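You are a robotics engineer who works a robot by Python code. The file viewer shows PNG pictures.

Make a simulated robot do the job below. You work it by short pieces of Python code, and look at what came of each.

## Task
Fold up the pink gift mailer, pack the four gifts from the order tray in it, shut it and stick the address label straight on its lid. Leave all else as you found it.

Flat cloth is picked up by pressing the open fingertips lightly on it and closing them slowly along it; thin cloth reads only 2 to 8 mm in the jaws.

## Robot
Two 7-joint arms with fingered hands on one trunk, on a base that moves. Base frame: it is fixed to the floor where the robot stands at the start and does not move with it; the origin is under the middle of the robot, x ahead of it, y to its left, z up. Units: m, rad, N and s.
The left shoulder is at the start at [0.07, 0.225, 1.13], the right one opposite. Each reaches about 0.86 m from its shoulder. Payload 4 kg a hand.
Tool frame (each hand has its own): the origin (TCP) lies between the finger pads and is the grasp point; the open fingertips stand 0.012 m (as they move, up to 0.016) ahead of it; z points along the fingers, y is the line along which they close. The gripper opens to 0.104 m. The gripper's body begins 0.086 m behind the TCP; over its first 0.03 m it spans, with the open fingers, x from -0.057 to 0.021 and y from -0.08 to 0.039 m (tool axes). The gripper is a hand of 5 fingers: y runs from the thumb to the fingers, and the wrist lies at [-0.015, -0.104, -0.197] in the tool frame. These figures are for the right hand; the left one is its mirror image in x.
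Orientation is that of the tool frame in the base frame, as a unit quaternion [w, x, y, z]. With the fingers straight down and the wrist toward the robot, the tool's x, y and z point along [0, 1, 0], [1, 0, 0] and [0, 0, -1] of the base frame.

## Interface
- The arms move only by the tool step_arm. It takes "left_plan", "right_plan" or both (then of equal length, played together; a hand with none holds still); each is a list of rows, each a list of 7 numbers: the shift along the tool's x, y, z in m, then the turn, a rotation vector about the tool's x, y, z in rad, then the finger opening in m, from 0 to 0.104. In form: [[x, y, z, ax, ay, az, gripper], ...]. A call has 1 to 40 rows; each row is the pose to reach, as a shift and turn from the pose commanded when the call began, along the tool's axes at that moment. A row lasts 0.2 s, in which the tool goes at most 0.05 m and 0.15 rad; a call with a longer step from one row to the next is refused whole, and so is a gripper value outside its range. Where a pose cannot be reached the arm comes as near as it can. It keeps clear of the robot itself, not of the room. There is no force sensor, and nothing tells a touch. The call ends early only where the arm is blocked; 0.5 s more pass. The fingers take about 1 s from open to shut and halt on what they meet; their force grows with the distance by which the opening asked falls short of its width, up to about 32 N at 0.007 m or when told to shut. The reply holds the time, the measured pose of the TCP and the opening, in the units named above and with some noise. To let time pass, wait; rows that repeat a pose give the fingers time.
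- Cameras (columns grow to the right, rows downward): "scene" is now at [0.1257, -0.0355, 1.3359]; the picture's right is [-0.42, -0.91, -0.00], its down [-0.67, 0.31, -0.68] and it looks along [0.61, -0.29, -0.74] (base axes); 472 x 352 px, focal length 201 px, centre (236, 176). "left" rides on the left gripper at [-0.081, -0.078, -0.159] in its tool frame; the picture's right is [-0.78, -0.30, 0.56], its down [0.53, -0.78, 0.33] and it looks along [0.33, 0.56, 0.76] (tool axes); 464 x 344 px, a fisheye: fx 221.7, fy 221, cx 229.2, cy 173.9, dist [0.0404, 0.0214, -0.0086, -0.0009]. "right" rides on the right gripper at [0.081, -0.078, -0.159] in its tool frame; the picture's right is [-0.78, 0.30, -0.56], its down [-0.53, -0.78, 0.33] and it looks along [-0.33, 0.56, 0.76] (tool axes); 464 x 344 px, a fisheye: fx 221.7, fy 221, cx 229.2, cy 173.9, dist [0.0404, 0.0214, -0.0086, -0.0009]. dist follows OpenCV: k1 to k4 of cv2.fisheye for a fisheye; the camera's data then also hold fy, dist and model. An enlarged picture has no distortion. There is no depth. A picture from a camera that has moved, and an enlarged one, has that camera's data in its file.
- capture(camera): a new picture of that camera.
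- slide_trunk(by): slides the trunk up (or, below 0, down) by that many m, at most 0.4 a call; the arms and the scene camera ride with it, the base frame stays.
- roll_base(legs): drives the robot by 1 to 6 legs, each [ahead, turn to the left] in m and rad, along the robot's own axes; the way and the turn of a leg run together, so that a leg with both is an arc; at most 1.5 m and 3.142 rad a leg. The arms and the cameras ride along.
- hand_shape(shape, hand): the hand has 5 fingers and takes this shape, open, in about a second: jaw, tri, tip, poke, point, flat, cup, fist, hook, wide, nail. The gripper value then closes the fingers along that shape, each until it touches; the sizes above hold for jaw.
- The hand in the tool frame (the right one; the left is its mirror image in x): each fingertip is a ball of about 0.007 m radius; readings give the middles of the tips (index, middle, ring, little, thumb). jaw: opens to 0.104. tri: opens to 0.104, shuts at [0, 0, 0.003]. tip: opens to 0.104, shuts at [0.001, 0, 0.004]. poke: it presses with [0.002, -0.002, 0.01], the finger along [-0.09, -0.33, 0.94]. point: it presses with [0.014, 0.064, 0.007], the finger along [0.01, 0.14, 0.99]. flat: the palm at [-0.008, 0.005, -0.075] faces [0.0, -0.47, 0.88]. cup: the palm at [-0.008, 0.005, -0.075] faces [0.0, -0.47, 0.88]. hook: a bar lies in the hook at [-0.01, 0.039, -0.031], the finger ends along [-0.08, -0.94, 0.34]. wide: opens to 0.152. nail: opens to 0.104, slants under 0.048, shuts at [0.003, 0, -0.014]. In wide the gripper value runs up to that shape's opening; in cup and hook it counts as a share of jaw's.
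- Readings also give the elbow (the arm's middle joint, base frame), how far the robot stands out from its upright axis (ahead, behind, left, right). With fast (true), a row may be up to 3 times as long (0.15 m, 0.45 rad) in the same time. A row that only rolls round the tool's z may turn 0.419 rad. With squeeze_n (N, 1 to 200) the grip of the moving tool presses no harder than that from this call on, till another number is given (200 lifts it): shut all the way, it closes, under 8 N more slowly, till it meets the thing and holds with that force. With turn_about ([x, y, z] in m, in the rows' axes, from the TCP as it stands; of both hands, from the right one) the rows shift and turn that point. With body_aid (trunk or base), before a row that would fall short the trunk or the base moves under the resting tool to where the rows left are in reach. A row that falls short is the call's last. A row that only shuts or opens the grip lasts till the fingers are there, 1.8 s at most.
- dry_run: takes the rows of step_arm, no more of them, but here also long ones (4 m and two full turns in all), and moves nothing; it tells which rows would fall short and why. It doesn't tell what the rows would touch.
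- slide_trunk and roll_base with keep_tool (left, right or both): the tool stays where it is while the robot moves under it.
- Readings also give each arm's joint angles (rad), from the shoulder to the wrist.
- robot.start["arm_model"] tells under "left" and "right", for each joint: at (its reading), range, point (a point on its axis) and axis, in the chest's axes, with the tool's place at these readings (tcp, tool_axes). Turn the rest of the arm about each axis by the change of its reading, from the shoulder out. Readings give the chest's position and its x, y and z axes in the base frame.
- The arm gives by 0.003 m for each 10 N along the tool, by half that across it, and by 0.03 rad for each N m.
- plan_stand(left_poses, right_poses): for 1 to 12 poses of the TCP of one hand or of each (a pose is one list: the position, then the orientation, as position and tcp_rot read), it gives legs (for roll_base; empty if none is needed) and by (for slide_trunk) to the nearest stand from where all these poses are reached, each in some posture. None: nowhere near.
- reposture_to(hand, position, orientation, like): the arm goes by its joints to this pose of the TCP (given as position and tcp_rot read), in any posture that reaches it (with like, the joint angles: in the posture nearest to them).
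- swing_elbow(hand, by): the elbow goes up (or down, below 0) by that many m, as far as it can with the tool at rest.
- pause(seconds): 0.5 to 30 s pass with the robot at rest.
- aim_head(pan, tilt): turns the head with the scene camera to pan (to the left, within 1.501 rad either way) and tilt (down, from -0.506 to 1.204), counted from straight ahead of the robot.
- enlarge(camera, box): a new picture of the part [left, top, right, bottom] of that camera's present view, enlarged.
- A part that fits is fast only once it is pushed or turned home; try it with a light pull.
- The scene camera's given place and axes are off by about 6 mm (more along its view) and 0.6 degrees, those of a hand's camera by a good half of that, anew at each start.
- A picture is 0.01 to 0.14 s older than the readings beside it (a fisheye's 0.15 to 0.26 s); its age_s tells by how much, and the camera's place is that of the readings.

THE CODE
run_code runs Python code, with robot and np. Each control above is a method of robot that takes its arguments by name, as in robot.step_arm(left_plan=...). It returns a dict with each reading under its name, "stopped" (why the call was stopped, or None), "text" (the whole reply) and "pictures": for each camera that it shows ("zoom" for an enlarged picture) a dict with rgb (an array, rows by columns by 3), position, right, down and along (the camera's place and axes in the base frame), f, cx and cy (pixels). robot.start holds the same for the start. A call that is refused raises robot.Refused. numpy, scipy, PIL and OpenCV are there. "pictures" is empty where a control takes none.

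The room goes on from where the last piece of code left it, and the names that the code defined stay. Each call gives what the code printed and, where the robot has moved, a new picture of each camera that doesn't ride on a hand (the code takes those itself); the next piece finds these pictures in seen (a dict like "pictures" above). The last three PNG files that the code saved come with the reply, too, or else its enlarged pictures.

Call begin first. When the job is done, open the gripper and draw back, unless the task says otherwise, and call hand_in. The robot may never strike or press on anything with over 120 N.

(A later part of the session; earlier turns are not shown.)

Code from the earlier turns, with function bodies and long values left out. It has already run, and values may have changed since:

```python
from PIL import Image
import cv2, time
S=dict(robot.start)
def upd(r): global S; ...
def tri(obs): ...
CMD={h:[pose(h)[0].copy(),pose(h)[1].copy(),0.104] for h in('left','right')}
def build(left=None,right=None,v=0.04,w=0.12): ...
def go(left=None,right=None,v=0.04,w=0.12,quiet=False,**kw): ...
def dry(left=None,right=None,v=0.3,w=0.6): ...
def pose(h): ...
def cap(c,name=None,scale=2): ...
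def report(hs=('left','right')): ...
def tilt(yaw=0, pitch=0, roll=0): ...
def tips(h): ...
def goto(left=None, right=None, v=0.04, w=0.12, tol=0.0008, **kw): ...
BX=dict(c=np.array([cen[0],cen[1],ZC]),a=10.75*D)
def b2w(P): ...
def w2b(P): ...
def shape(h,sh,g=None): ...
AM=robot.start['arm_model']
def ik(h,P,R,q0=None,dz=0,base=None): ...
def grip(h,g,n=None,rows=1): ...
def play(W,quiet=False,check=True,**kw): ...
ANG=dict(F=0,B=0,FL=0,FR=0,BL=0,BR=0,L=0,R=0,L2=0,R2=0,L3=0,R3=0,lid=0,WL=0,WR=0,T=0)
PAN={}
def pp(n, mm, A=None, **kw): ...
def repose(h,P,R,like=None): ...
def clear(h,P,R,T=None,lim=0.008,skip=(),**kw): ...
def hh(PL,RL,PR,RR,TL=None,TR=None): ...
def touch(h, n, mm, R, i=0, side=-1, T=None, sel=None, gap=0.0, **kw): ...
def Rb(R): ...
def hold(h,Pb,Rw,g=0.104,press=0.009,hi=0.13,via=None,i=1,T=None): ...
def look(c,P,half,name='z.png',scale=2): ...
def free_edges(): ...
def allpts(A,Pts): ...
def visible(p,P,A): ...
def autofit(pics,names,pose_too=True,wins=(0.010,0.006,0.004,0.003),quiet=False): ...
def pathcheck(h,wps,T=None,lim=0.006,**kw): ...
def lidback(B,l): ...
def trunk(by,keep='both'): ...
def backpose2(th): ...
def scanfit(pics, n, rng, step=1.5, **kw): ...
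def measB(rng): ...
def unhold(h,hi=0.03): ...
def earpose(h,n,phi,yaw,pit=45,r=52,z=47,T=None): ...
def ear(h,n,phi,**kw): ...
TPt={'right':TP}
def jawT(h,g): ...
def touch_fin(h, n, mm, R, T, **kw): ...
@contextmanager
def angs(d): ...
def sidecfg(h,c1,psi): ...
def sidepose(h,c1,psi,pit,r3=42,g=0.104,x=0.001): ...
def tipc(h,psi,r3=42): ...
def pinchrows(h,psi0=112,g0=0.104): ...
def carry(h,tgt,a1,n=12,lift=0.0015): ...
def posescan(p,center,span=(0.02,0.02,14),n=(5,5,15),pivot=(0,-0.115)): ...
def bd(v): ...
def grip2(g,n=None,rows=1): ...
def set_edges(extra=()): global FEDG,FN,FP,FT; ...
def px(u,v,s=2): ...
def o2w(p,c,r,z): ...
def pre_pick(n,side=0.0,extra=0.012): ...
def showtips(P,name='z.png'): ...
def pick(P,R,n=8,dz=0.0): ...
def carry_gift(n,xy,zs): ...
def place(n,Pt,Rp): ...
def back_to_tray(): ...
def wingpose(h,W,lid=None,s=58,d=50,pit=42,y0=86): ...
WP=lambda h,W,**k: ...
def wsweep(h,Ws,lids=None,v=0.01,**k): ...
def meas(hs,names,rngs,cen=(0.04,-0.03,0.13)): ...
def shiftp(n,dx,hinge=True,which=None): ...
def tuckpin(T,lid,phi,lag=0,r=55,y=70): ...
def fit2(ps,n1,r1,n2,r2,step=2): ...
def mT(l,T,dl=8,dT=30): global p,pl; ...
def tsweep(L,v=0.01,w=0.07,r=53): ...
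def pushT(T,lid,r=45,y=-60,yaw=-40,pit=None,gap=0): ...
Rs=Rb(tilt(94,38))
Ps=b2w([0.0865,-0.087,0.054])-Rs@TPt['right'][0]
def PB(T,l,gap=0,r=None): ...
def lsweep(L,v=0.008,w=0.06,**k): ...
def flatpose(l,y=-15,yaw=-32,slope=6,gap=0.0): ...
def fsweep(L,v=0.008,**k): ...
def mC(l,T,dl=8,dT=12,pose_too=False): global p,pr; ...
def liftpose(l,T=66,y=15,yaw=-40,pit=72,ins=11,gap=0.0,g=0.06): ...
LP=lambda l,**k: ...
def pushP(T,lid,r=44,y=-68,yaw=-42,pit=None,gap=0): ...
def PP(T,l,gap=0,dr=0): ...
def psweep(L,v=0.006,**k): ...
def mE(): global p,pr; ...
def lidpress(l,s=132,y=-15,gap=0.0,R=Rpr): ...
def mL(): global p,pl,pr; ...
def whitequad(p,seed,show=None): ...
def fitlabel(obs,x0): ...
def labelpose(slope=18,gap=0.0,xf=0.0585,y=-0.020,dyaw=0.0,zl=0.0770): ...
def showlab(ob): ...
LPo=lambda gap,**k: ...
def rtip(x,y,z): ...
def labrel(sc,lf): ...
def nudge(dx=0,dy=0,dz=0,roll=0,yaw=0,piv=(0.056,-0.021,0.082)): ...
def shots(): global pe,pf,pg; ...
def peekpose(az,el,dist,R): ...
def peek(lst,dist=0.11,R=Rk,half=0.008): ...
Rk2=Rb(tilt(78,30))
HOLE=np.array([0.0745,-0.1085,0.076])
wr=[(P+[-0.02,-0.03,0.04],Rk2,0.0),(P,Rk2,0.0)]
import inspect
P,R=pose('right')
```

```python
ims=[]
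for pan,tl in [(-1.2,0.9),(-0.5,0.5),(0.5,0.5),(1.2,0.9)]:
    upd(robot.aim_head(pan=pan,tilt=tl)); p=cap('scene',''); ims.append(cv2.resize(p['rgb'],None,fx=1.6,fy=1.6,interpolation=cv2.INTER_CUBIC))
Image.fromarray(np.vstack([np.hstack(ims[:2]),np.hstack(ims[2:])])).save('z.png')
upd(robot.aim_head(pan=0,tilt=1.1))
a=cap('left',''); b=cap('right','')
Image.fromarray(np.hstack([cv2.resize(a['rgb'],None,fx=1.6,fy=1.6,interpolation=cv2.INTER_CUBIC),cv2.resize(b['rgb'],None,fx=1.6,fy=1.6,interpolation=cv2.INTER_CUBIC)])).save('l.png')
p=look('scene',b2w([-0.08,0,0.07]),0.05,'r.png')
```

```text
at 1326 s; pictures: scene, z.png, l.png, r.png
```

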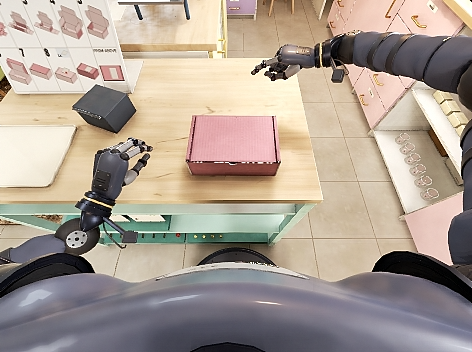

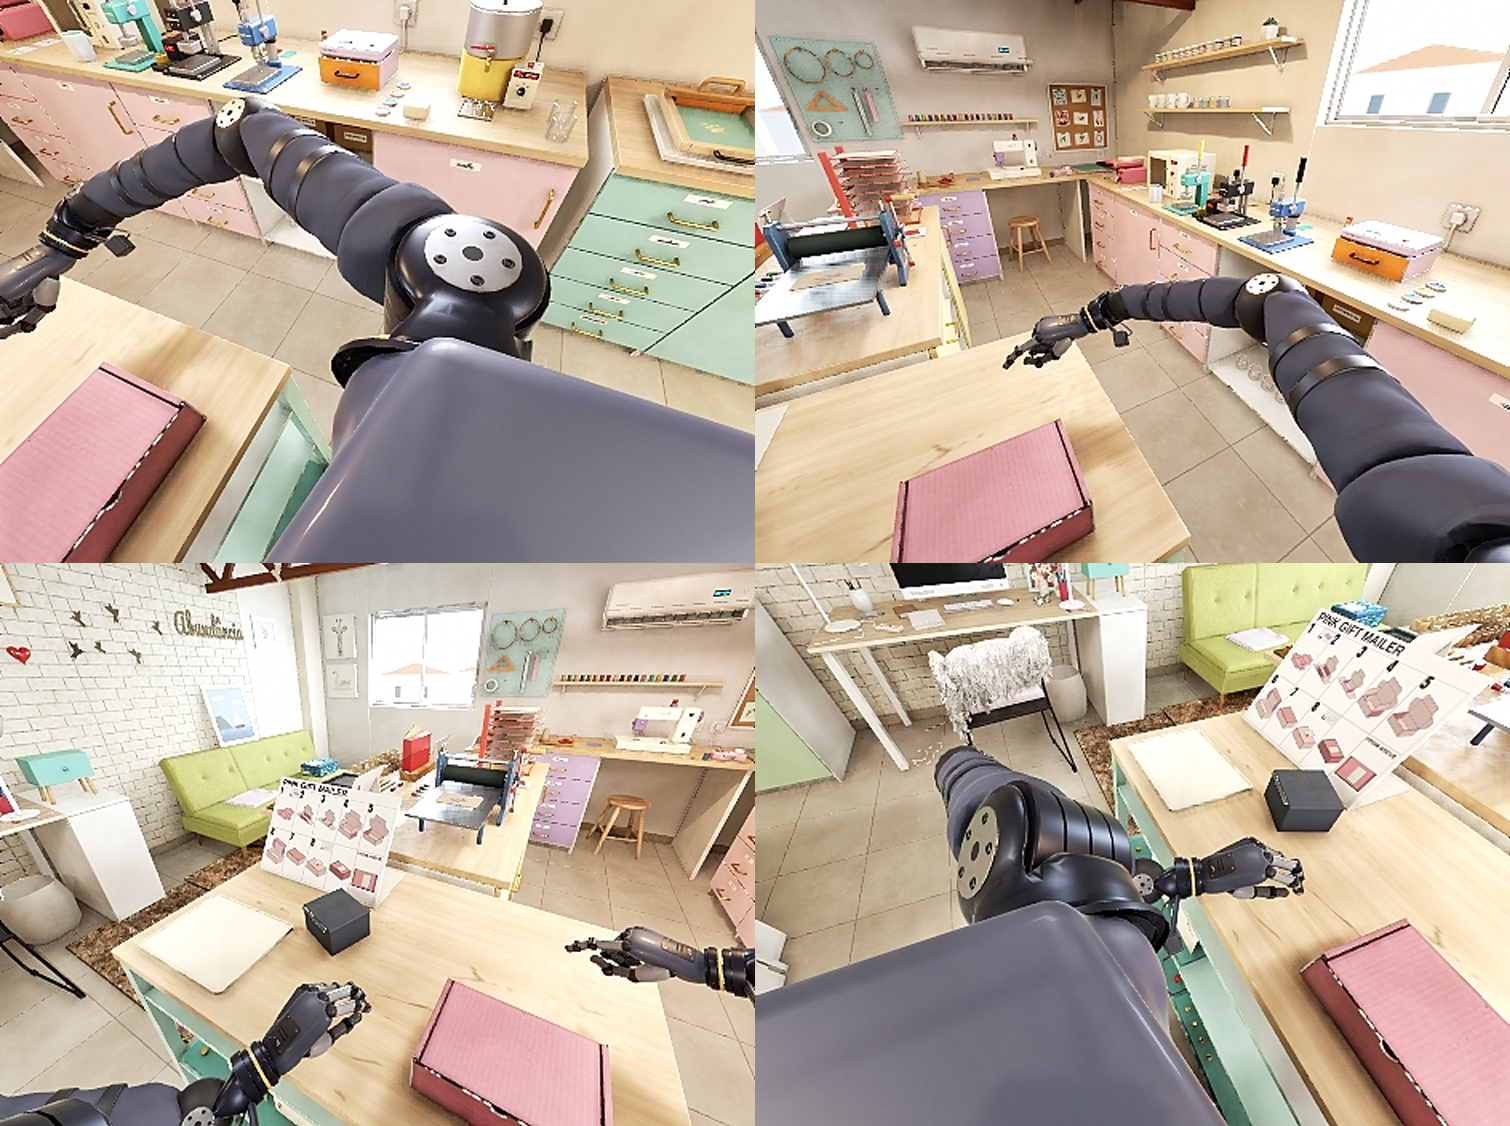

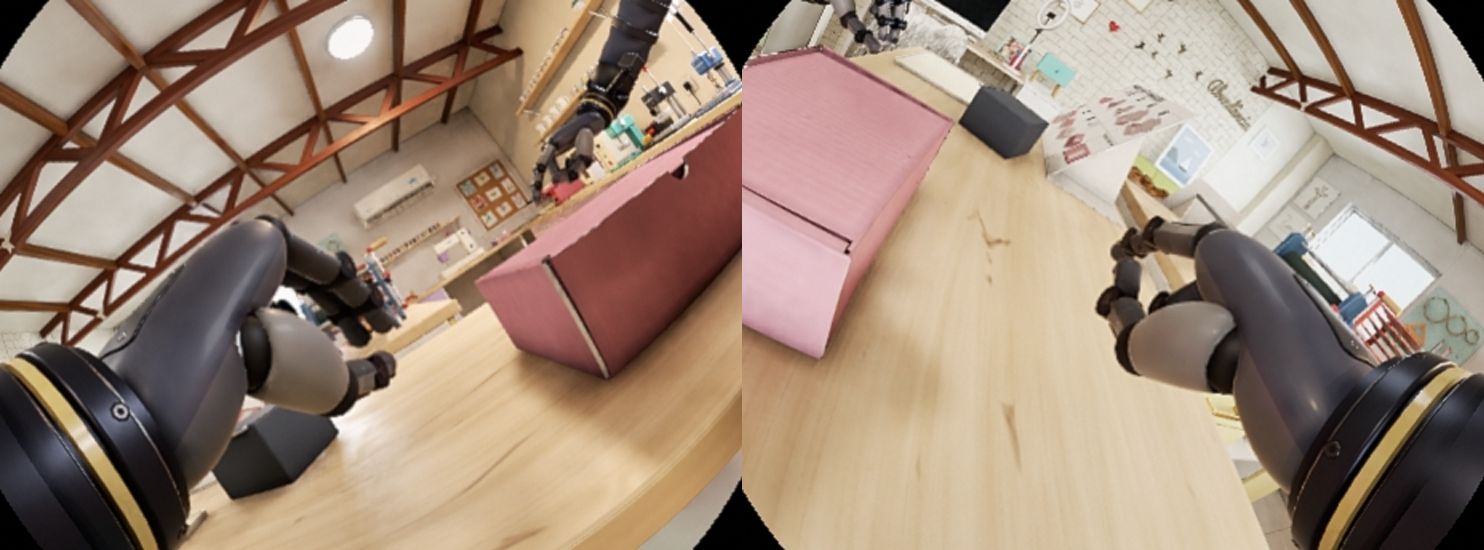

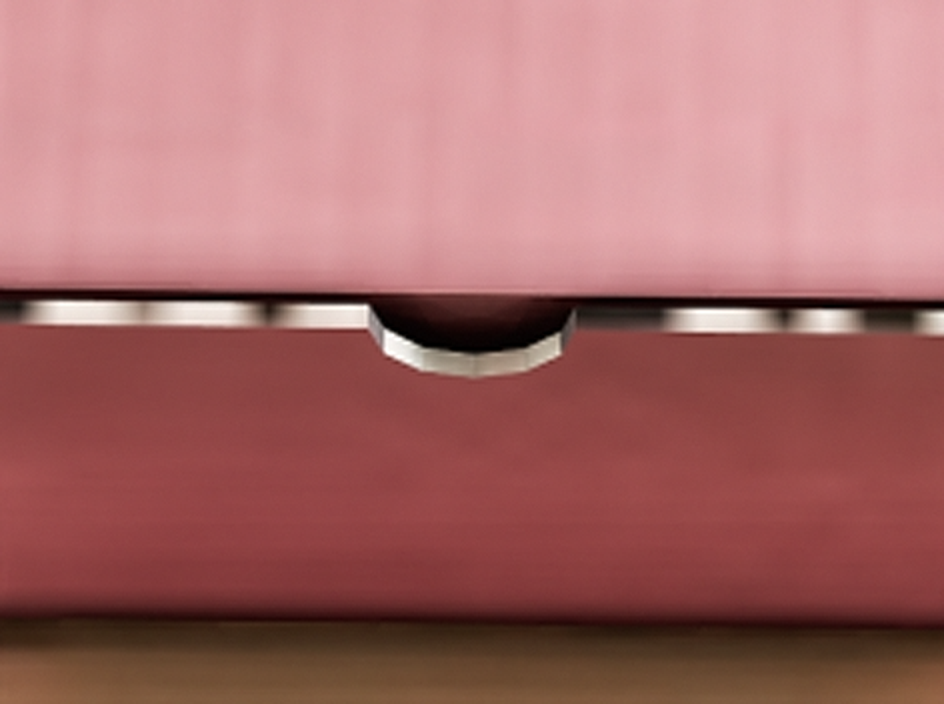

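```python
print(ANG,BX)
for yaw,pit in [(94,38),(105,38),(110,30),(115,35),(100,20)]:
    R=Rb(tilt(yaw,pit)); P=b2w([0.0865,0,0.064])-R@TPt['right'][0]
    q=ik('right',P,R); print(yaw,pit,clear('right',P,R,TPt['right'],0.012),q[0].round(2),round(q[1],4),round(q[2],3))
for yaw,pit in [(-28,58),(-28,45),(-35,65),(-20,50)]:
    R=Rb(tilt(yaw,pit)); P=b2w([-0.095,0,0.074])-R@TPt['left'][0]
    q=ik('left',P,R); print(yaw,pit,clear('left',P,R,TPt['left'],0.012),q[0].round(2),round(q[1],4),round(q[2],3),q[4].round(3))
print(w2b(pp('lid',[301.5,0,-2])),w2b(pp('T',[305,0,-2])),w2b(pp('T',[369,0,-2])))
print({k:v[3] if k in('F','T') else None for k,v in PAN.items()})
```

```text
{'F': 85.5, 'B': 90.5, 'FL': 90, 'FR': 90, 'BL': 90, 'BR': 90, 'L': 90, 'R': 91.33272888062226, 'L2': 90, 'R2': 90, 'L3': 90, 'R3': 90, 'lid': 91.7, 'WL': 83.55663217666499, 'WR': 89.35455611406672, 'T': 87} {'c': array([ 0.6061, -0.0597,  0.8225]), 'a': np.float64(-0.023529609953450437)}
94 38 [('B', 'thumb_tip', 2), ('lid', 'index2', 2), ('BR', 'thumb1', 8), ('R', 'thumb1', 6), ('R2', 'thumb1', 10), ('R3', 'thumb1', 10)] [ 1.43  0.59 -2.    1.21  0.11  0.94  1.12] 0.0 0.0
105 38 [('B', 'index_tip', 3), ('lid', 'index2', 5)] [ 1.41  0.43 -2.02  0.91  0.08  1.25  1.13] 0.0 0.0
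110 30 [('B', 'index_tip', 3), ('lid', 'index2', 5)] [ 1.49  0.36 -2.09  0.86 -0.    1.3   1.18] 0.0 0.0
115 35 [('B', 'index_tip', 3), ('lid', 'index2', 7)] [ 1.4   0.24 -2.06  0.58  0.04  1.54  1.13] 0.0 0.0
100 20 [('B', 'index_tip', 3), ('lid', 'index2', 3)] [ 1.67  0.49 -2.19  1.23 -0.07  0.93  1.34] 0.0 0.0
-28 58 [('F', 'index_tip', 5)] [-0.51  0.55 -0.68  2.3   1.36  0.34 -1.33] 0.0 0.0 [0.302 0.093 0.859]
-28 45 [('F', 'index_tip', 5)] [-0.28  0.73 -0.93  2.46  2.12  0.66 -1.96] 0.0042 0.018 [0.301 0.093 0.91 ]
-35 65 [('F', 'index_tip', 5)] [-0.3   0.71 -0.83  2.18  1.03  0.49 -0.84] 0.0 0.0 [0.328 0.114 0.828]
-20 50 [('F', 'index_tip', 5)] [-0.46  0.53 -0.86  2.4   1.83  0.62 -1.89] 0.0 0.0 [0.281 0.064 0.895]
[-0.0736 -0.      0.0708] [-0.0746 -0.      0.0663] [-0.0755  0.      0.0023]
{'base': None, 'F': array([[-0.076 , -0.1155,  0.    ],
       [-0.1525, -0.1155,  0.    ],
       [-0.1525,  0.1155,  0.    ],
       [-0.076 ,  0.1155,  0.    ]]), 'B': None, 'lid': None, 'T': array([[ 0.3015, -0.101 ,  0.    ],
       [ 0.3565, -0.1   ,  0.    ],
       [ 0.3665, -0.093 ,  0.    ],
       [ 0.3705, -0.08  ,  0.    ],
       [ 0.3705,  0.08  ,  0.    ],
       [ 0.3665,  0.093 ,  0.    ],
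       [ 0.3565,  0.1   ,  0.    ],
       [ 0.3015,  0.101 ,  0.    ]]), 'FL': None, 'BL': None, 'L': None, 'L2': None, 'L3': None, 'WL': None, 'FR': None, 'BR': None, 'R': None, 'R2': None, 'R3': None, 'WR': None}
at 1326 s; pictures: none, as the robot has not moved
```

```python
Rs2=Rb(tilt(102,34)); rs=lambda x,y=0,z=0.060: b2w([x,y,z])-Rs2@TPt['right'][0]
wr=[(rs(0.125,-0.02,0.085),Rs2,0.0),(rs(0.11),Rs2,0.0),(rs(0.088),Rs2,0.0)]
if pathcheck('right',wr,TPt['right'],0.003): goto(right=wr,v=0.04)
shape('left','point',0.0); grip('left',0.0,n=200)
Rn_=Rb(tilt(-32,60)); ln=lambda x,y=0,z=0.074,R=None: b2w([x,y,z])-(Rn_ if R is None else R)@TPt['left'][0]
wl=[(ln(-0.115,0.05,0.10),Rn_,0.0),(ln(-0.105,0,0.076),Rn_,0.0)]
if pathcheck('left',wl,TPt['left'],0.006): goto(left=wl,v=0.04)
print(w2b(tips('left')[0]),w2b(tips('right')[0]))
a=look('scene',b2w([-0.085,0,0.07]),0.04,'z.png'); b=look('left',b2w([-0.085,0,0.07]),0.04,'l.png'); c=look('right',b2w([0.08,0,0.06]),0.05,'r.png')
```

```text
path 11 rows; clear
right pos [ 0.7163 -0.1097  0.8488] err [-0.001   0.0004  0.0017] rot err 0.009 gap 0.0962 elbow [ 0.52 -0.42  1.1 ] q [ 1.47  0.47 -2.06  1.02  0.07  1.13  1.16]
left point [[-0.0134, 0.0659, -0.0019], [0.0101, -0.007, -0.0551], [0.0254, -0.0101, -0.0573], [0.0382, -0.0109, -0.0624], [-0.0188, 0.0326, -0.0276]] 0.0
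left gap 0.0 [[-0.014, 0.0628, 0.0], [0.0095, -0.0069, -0.0567], [0.025, -0.0109, -0.0617], [0.0374, -0.0098, -0.0679], [-0.018, 0.0308, -0.0267]]
path 15 rows; clear
left pos [ 0.4821 -0.0277  0.8447] err [-0.0006  0.0007  0.0009] rot err 0.005 gap 0.0 elbow [0.11 0.35 0.89] q [-0.47  0.64 -0.71  2.28  1.18  0.37 -1.09]
[-0.1055  0.0007  0.0766] [ 0.0868 -0.0004  0.059 ]
at 1332 s; pictures: scene, z.png, l.png, r.png
```

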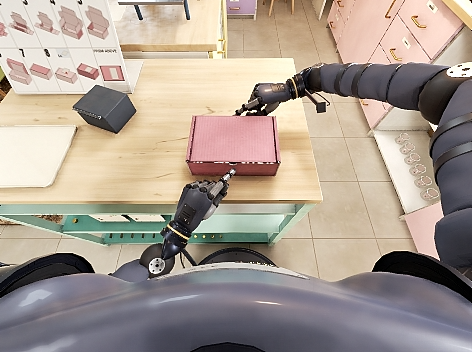

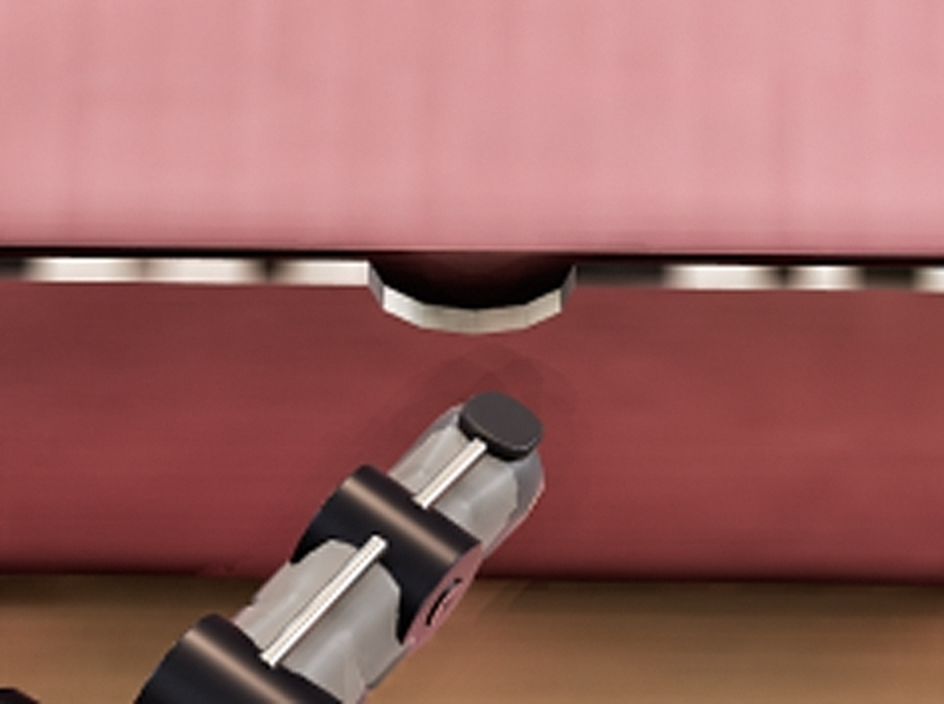

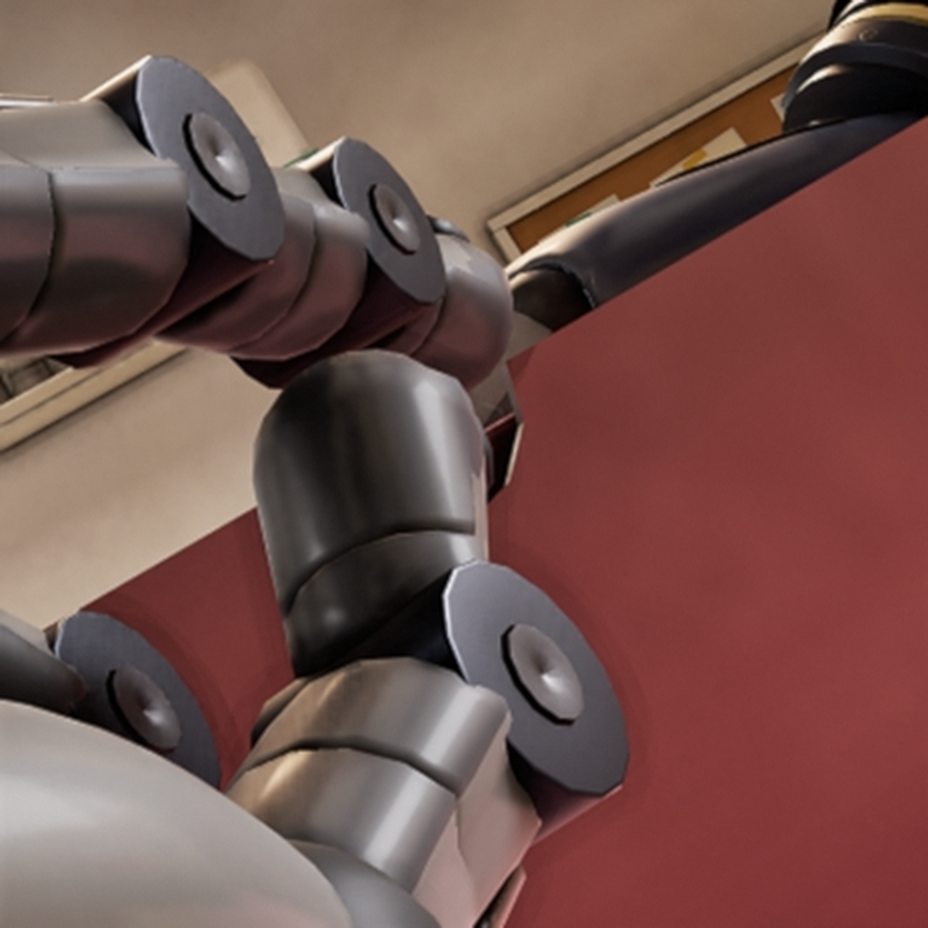

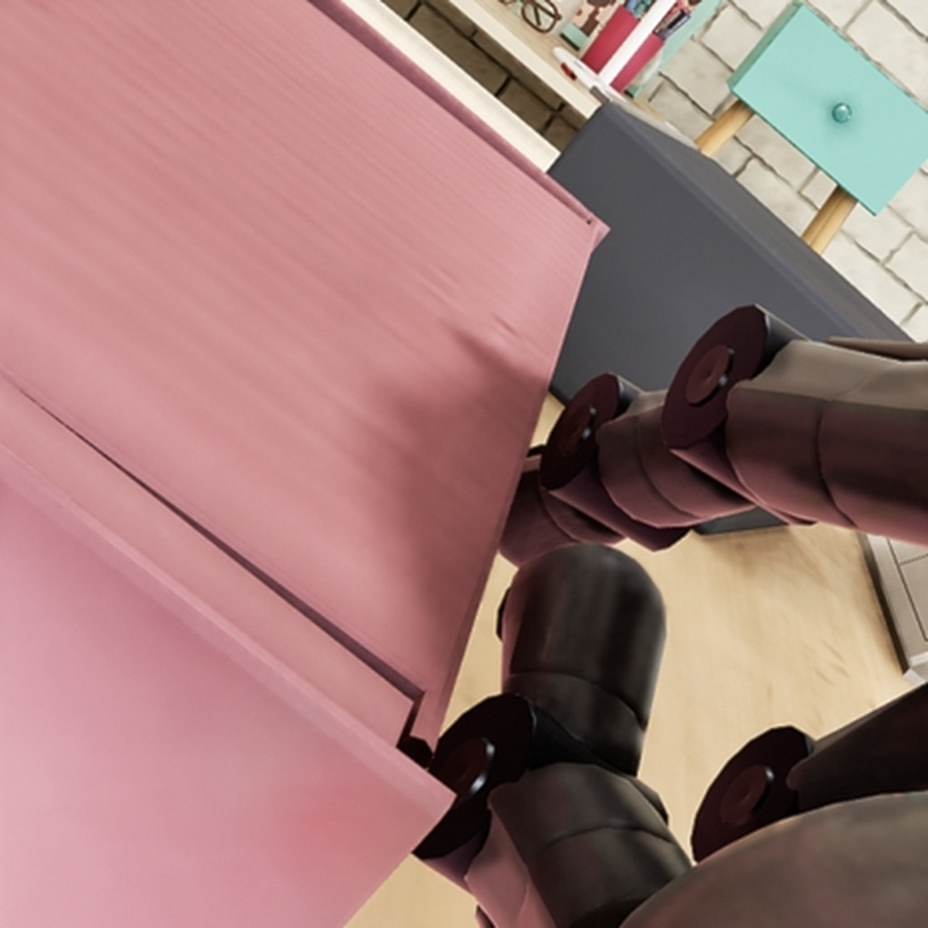

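```python
go(right=(CMD['right'][0]+bd([-0.002,0,0]),),v=0.005,quiet=True)
def tp(h='left'):
    T0=TPt[h][0]; cm=w2b(CMD[h][0]+CMD[h][1]@T0); me=w2b(tips(h)[0]); print(h,'cmd',(cm*1000).round(1),'meas',(me*1000).round(1),'tip',np.array(S[h+'_fingertips'][0]))
for x in [-0.094,-0.090,-0.087,-0.084]:
    go(left=(ln(x,0.0005,0.0735),),v=0.008,quiet=True); tp(); 
tp('right')
a=look('scene',b2w([-0.085,0,0.07]),0.04,'z.png'); c=look('right',b2w([-0.08,0,0.07]),0.05,'r.png')
```

```text
left cmd [-94.    0.5  73.5] meas [-94.4   1.8  74.6] tip [-0.014   0.0628  0.    ]
left cmd [-90.    0.5  73.5] meas [-89.5   2.1  74.2] tip [-0.014   0.0628  0.    ]
left cmd [-87.    0.5  73.5] meas [-88.    0.4  74.9] tip [-0.014   0.0628  0.    ]
left cmd [-84.    0.5  73.5] meas [-84.4   0.9  74.5] tip [-0.014   0.0628  0.    ]
right cmd [86.  0. 60.] meas [85.1 -0.9 60.1] tip [0.0146 0.061  0.    ]
at 1335 s; pictures: scene, z.png, r.png
```

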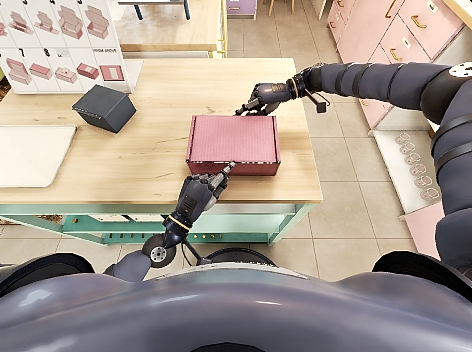

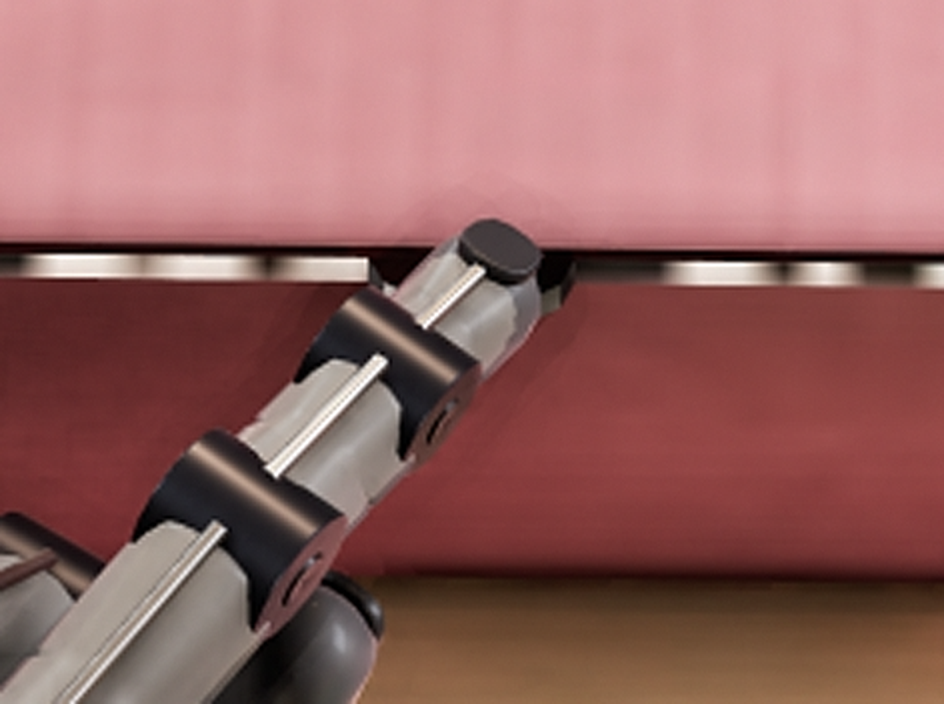

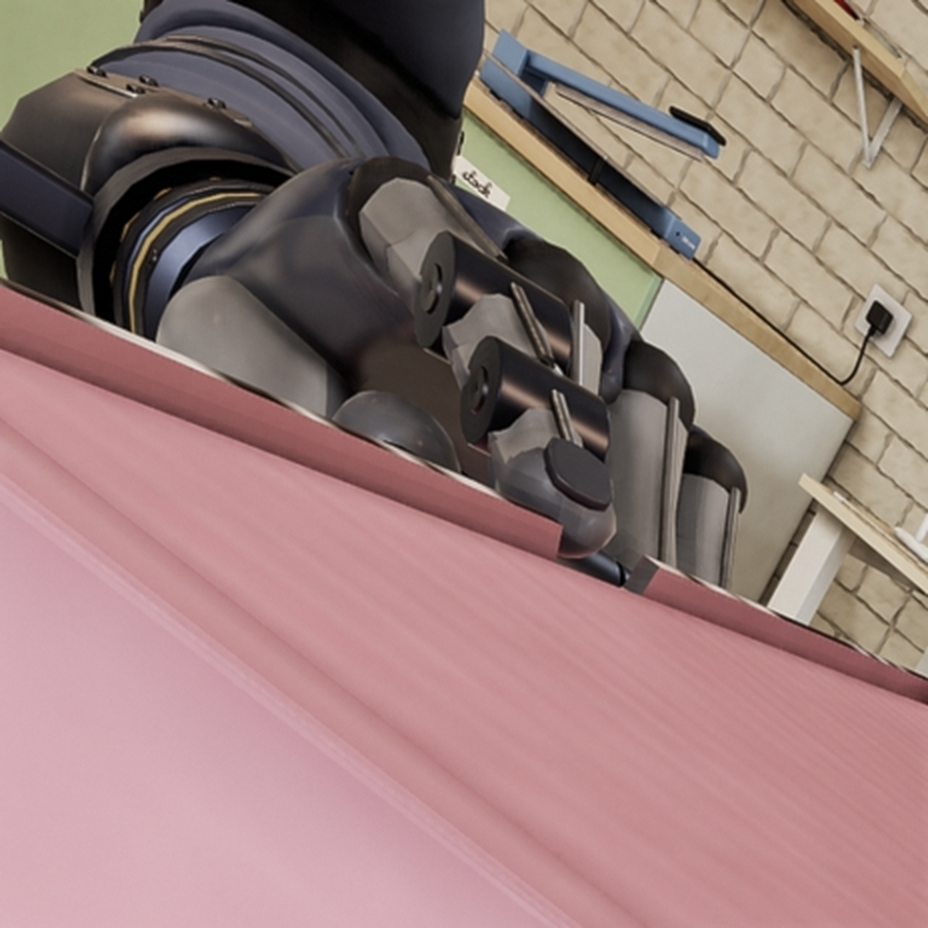

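```python
def T3(pa,pc):
    X,e=tri([(a,*px(*pa)),(c,*px(*pc))]); print((w2b(X)*1000).round(1),e)
T3((575,258),(558,524)); T3((370,258),(657,563)); T3((484,290),(565,510)); T3((499,249),(580,473))
```

```text
[-75.7 -10.3  75.5] [0.0006, 0.0006]
[-75.9  11.4  75.9] [0.0008, 0.0008]
[-80.9  -1.2  76.2] [0.0002, 0.0002]
[-79.6  -3.   82. ] [0.0005, 0.0005]
at 1335 s; pictures: none, as the robot has not moved
```

```python
for x in [-0.084,-0.081,-0.078,-0.076]:
    go(left=(ln(x,0.002,0.0705),),v=0.006,quiet=True); tp(); 
tp('right')
a=look('scene',b2w([-0.085,0,0.07]),0.04,'z.png'); c=look('right',b2w([-0.08,0,0.07]),0.05,'r.png')
```

```text
left cmd [-84.    2.   70.5] meas [-84.    2.7  72.3] tip [-0.014   0.0628  0.    ]
left cmd [-81.    2.   70.5] meas [-79.7   1.4  73.1] tip [-0.014   0.0628  0.    ]
left cmd [-78.    2.   70.5] meas [-77.6   2.5  72.9] tip [-0.014   0.0628  0.    ]
left cmd [-76.    2.   70.5] meas [-76.7   3.2  73.1] tip [-0.0137  0.0627 -0.0009]
right cmd [86.  0. 60.] meas [84.9 -1.  60.3] tip [0.0146 0.061  0.    ]
at 1338 s; pictures: scene, z.png, r.png
```

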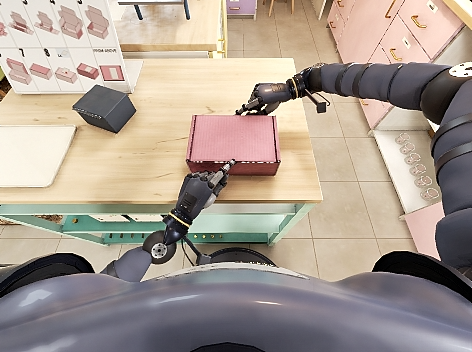

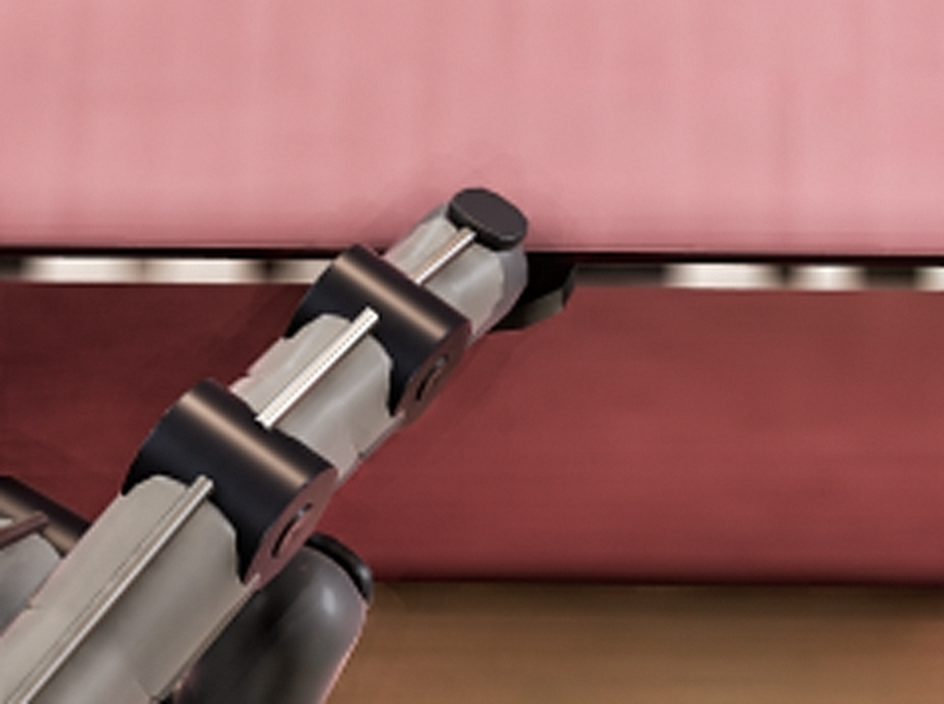

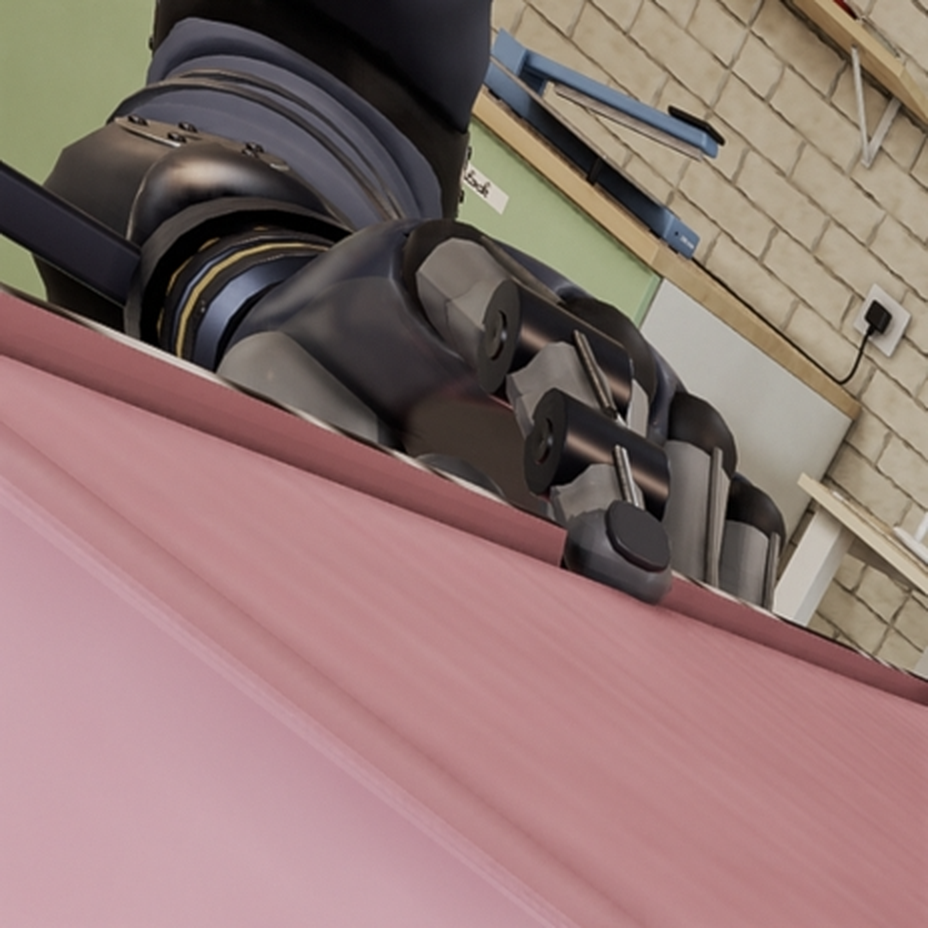

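```python
go(left=(ln(-0.075,0.0015,0.0705),),v=0.004,quiet=True); tp()
go(left=(ln(-0.075,0.0015,0.0775),),v=0.004,quiet=True); tp(); tp('right')
a=look('scene',b2w([-0.085,0,0.07]),0.04,'z.png'); c=look('right',b2w([-0.08,0,0.07]),0.05,'r.png')
```

```text
left cmd [-75.    1.5  70.5] meas [-75.7   2.1  73.7] tip [-0.0146  0.0634 -0.0006]
left cmd [-75.    1.5  77.5] meas [-74.    3.6  78.3] tip [-0.0133  0.0619  0.0003]
right cmd [86.  0. 60.] meas [83.8  0.9 63. ] tip [ 0.0154  0.0643 -0.0012]
at 1339 s; pictures: scene, z.png, r.png
```

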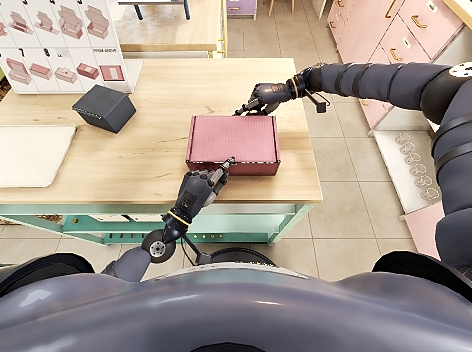

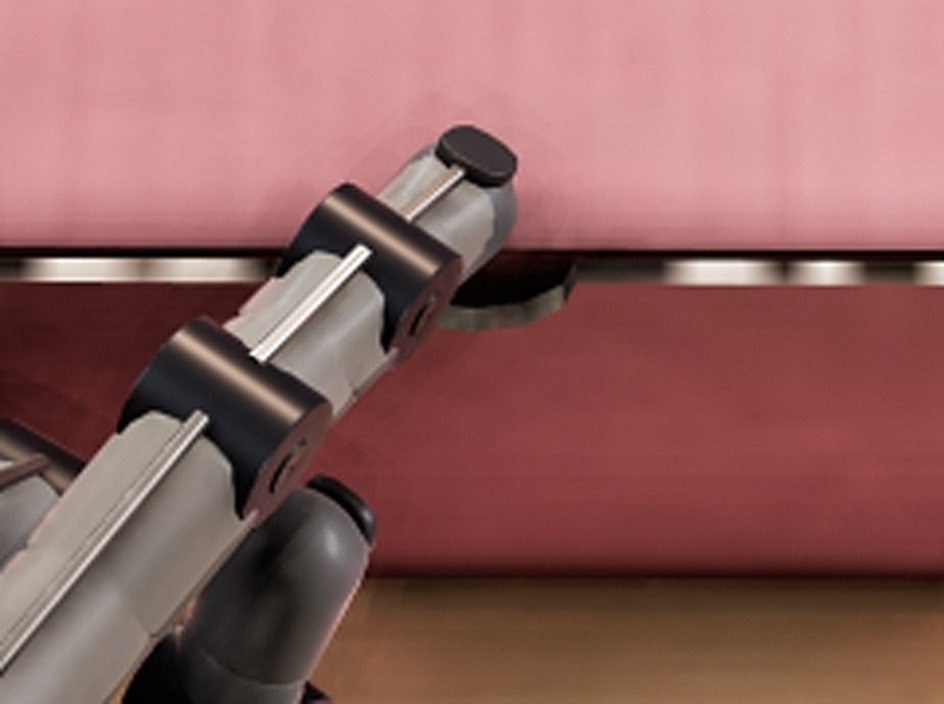

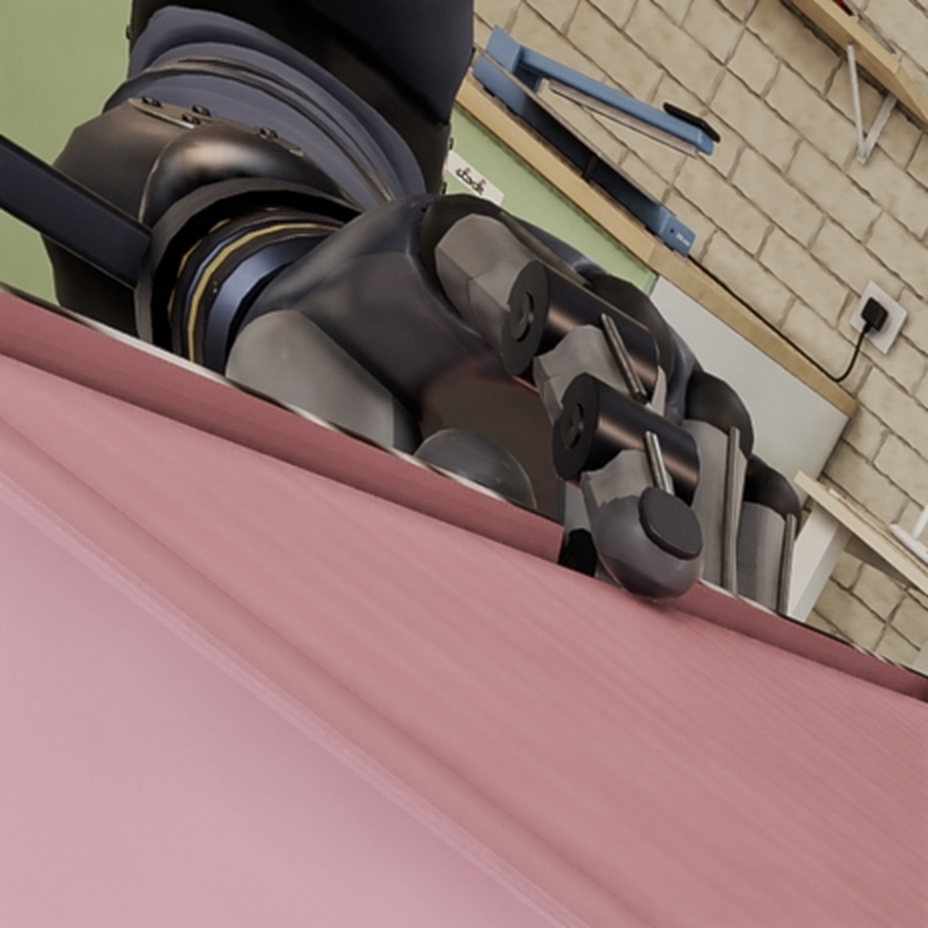

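```python
go(left=[(ln(-0.083,0.0005,0.0775),),(ln(-0.083,0.0005,0.0715),)],v=0.008,quiet=True); tp()
ims=[]
for z in [0.070,0.068,0.066]:
    go(left=(ln(-0.083,0.0005,z),),v=0.004,quiet=True); tp()
    a=look('scene',b2w([-0.08,0,0.075]),0.02,None); c=look('right',b2w([-0.08,0,0.075]),0.025,None)
    ims.append(np.vstack([cv2.resize(a['rgb'],(480,360),interpolation=cv2.INTER_CUBIC),cv2.resize(c['rgb'],(480,480),interpolation=cv2.INTER_CUBIC)]))
Image.fromarray(np.hstack(ims)).save('z.png')
```

```text
left cmd [-83.    0.5  71.5] meas [-82.5   2.5  73.5] tip [-0.0133  0.0619  0.0003]
left cmd [-83.    0.5  70. ] meas [-80.9   2.3  71.9] tip [-0.0133  0.0619  0.0003]
left cmd [-83.    0.5  68. ] meas [-80.7   1.8  70. ] tip [-0.0139  0.063  -0.0004]
left cmd [-83.    0.5  66. ] meas [-81.9   0.9  68.2] tip [-0.0141  0.0627  0.0001]
at 1342 s; pictures: scene, z.png
```

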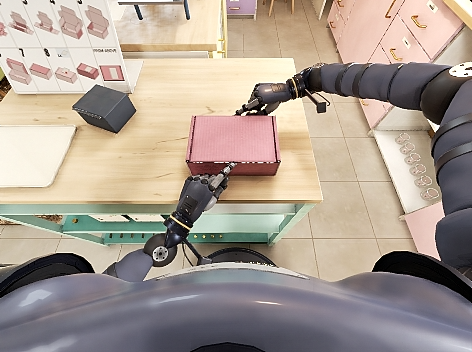

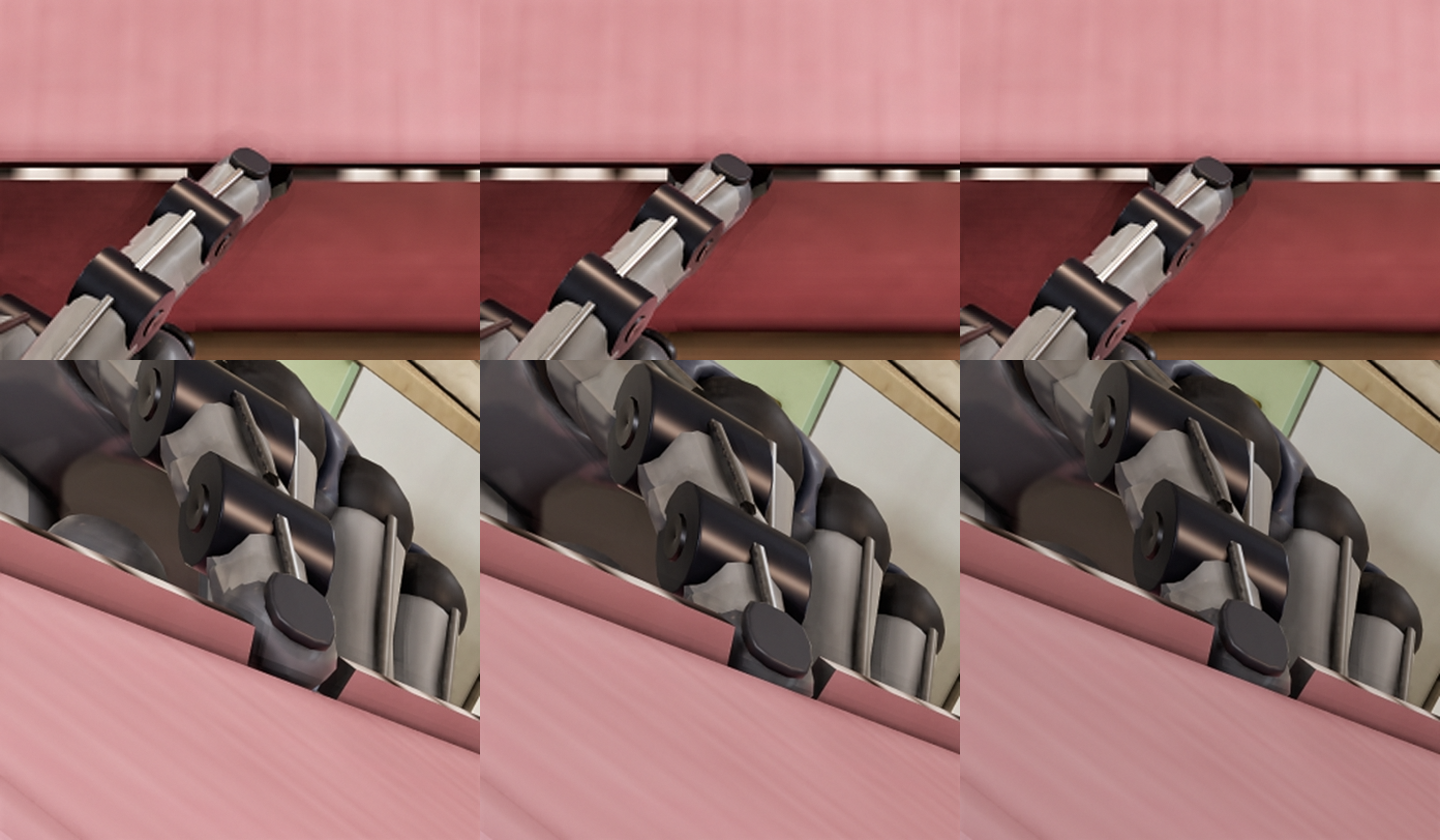

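```python
def pair():
    a=look('scene',b2w([-0.08,0,0.075]),0.02,None); c=look('right',b2w([-0.08,0,0.075]),0.025,None)
    return np.vstack([cv2.resize(a['rgb'],(480,360),interpolation=cv2.INTER_CUBIC),cv2.resize(c['rgb'],(480,480),interpolation=cv2.INTER_CUBIC)])
ims=[]
go(left=(ln(-0.0745,0.0005,0.066),),v=0.004,quiet=True); tp(); ims.append(pair())
go(left=(ln(-0.074,0.0005,0.070),),v=0.004,quiet=True); tp(); ims.append(pair())
go(left=(ln(-0.074,0.0005,0.075),),v=0.004,quiet=True); tp(); ims.append(pair())
Image.fromarray(np.hstack(ims)).save('z.png')
```

```text
left cmd [-74.5   0.5  66. ] meas [-76.    1.3  69.9] tip [-0.0141  0.0633 -0.0007]
left cmd [-74.    0.5  70. ] meas [-75.3   0.7  69.6] tip [-0.0143  0.061   0.0003]
left cmd [-74.    0.5  75. ] meas [-70.5   4.5  76.6] tip [-0.0111  0.0638  0.0002]
at 1345 s; pictures: scene, z.png
```

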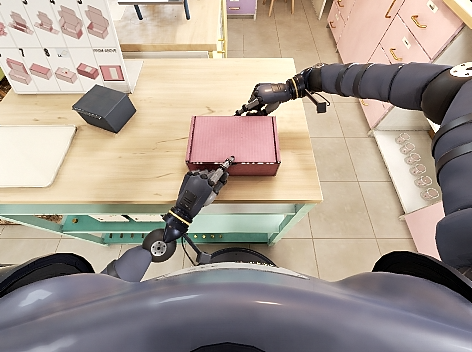

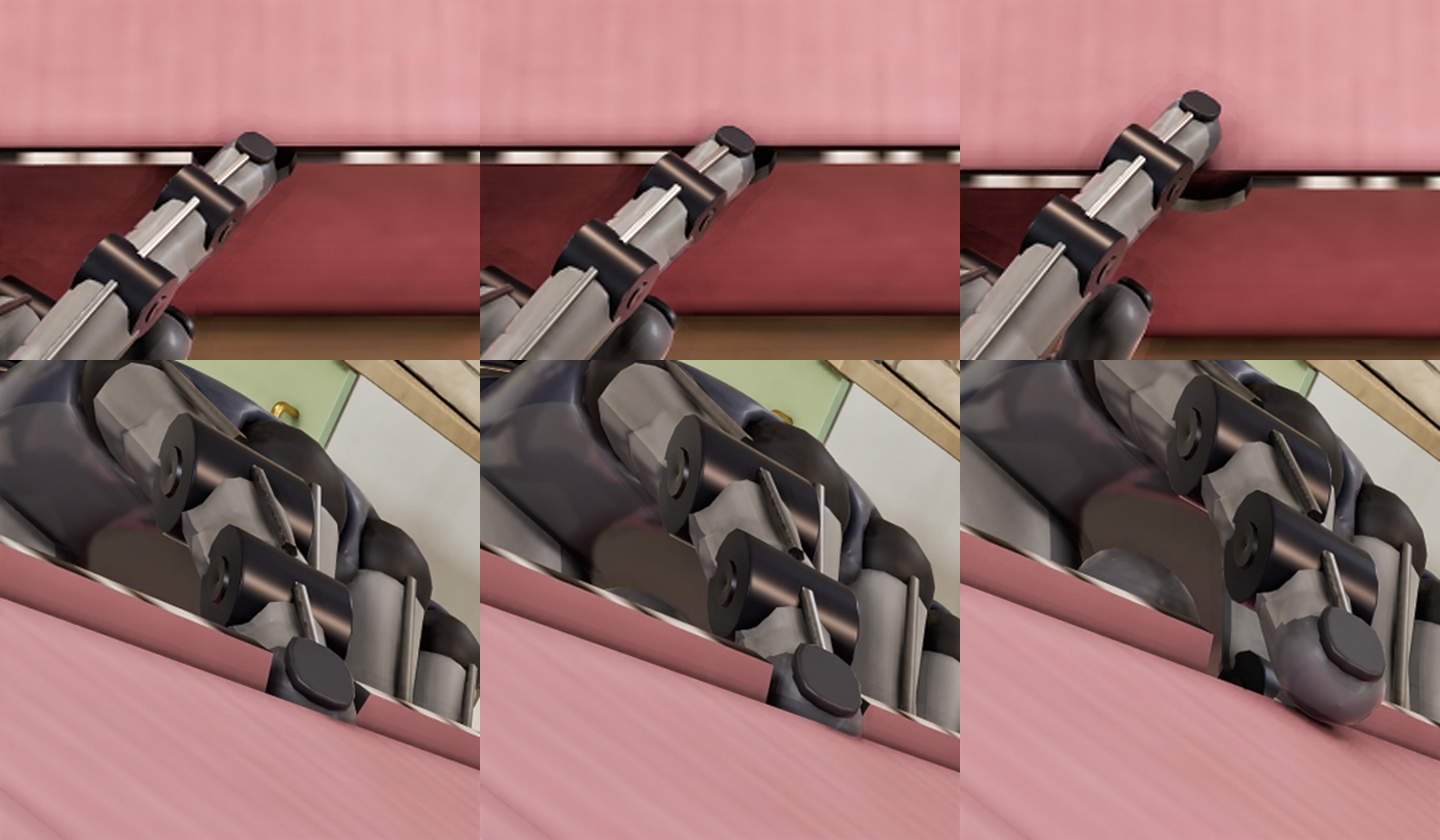

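```python
go(left=[(ln(-0.078,0.0005,0.085),),(ln(-0.10,0.0,0.095),)],v=0.02,quiet=True); tp()
print(S['chest position'])
for dz in [0,0.08,0.14]:
    R=Rs2; q=ik('right',rs(0.086,0,0.045),R,dz=dz); print('right',dz,q[0].round(2),round(q[1],4),round(q[2],3))
    for yaw,pit in [(-20,35),(-30,25),(-45,15),(-60,10),(-75,0)]:
        R=Rb(tilt(yaw,pit)); P=ln(-0.08,0,0.07,R)
        q=ik('left',P,R,dz=dz); print('  ',yaw,pit,q[0].round(2),round(q[1],4),round(q[2],3),q[4].round(3))
print(np.array(AM['left']['range']).round(2).tolist())
```

```text
left cmd [-100.   -0.   95.] meas [-98.4   2.4  97.4] tip [-0.0133  0.0629  0.0005]
[0.1251, -0.1079, 1.1376]
right 0 [ 1.44  0.46 -2.06  1.01  0.07  1.12  1.13] 0.0 0.0
   -20 35 [-0.31  0.48 -0.93  2.46  2.26  0.89 -2.27] 0.0194 0.071 [0.301 0.047 0.929]
   -30 25 [ 0.09  0.73 -1.01  2.46  2.81  0.92 -2.28] 0.0509 0.096 [0.364 0.086 0.944]
   -45 15 [ 0.05  0.25 -0.31  2.46  0.64 -1.56 -0.14] 0.0275 0.11 [0.447 0.12  1.033]
   -60 10 [ 0.33  0.65 -0.54  2.46  0.92 -1.36  0.02] 0.0015 0.007 [0.459 0.131 1.057]
   -75 0 [ 0.69  0.69 -0.76  2.29  1.22 -1.44 -0.1 ] 0.0 0.0 [0.515 0.112 1.089]
right 0.08 [ 1.26  0.34 -2.05  0.74  0.07  1.22  1.03] 0.0 0.0
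   -20 35 [-0.3   0.57 -0.94  2.33  2.22  0.8  -2.08] 0.0 0.0 [0.304 0.06  0.958]
   -30 25 [ 0.04  0.78 -1.09  2.44  2.71  0.95 -2.21] 0.0 0.0 [0.341 0.089 1.   ]
   -45 15 [-0.28  0.28 -0.35  2.45  0.43 -1.21 -0.29] 0.0 0.0 [0.4   0.116 1.039]
   -60 10 [ 0.07  0.6  -0.52  2.35  0.78 -1.2  -0.2 ] 0.0 0.0 [0.456 0.131 1.057]
   -75 0 [ 0.45  0.66 -0.75  2.21  1.04 -1.34 -0.28] 0.0 0.0 [0.515 0.112 1.089]
right 0.14 [ 1.05  0.1  -2.04  0.19  0.09  1.47  0.97] 0.0001 0.001
   -20 35 [-0.38  0.51 -0.86  2.13  2.04  0.63 -1.91] 0.0 0.0 [0.304 0.06  0.958]
   -30 25 [-0.02  0.76 -1.1   2.26  2.56  0.79 -2.09] 0.0 0.0 [0.341 0.089 1.   ]
   -45 15 [-0.37  0.25 -0.33  2.29  0.46 -1.01 -0.43] 0.0 0.0 [0.4   0.116 1.039]
   -60 10 [-0.04  0.56 -0.52  2.22  0.74 -1.06 -0.35] 0.0 0.0 [0.456 0.131 1.057]
   -75 0 [ 0.32  0.63 -0.75  2.11  0.95 -1.24 -0.41] 0.0 0.0 [0.515 0.112 1.089]
[[-1.15, 2.97], [-0.4, 2.57], [-2.57, 2.57], [0.03, 2.51], [-2.86, 2.86], [-2.01, 2.01], [-3.0, 3.0]]
at 1346 s; pictures: scene
```

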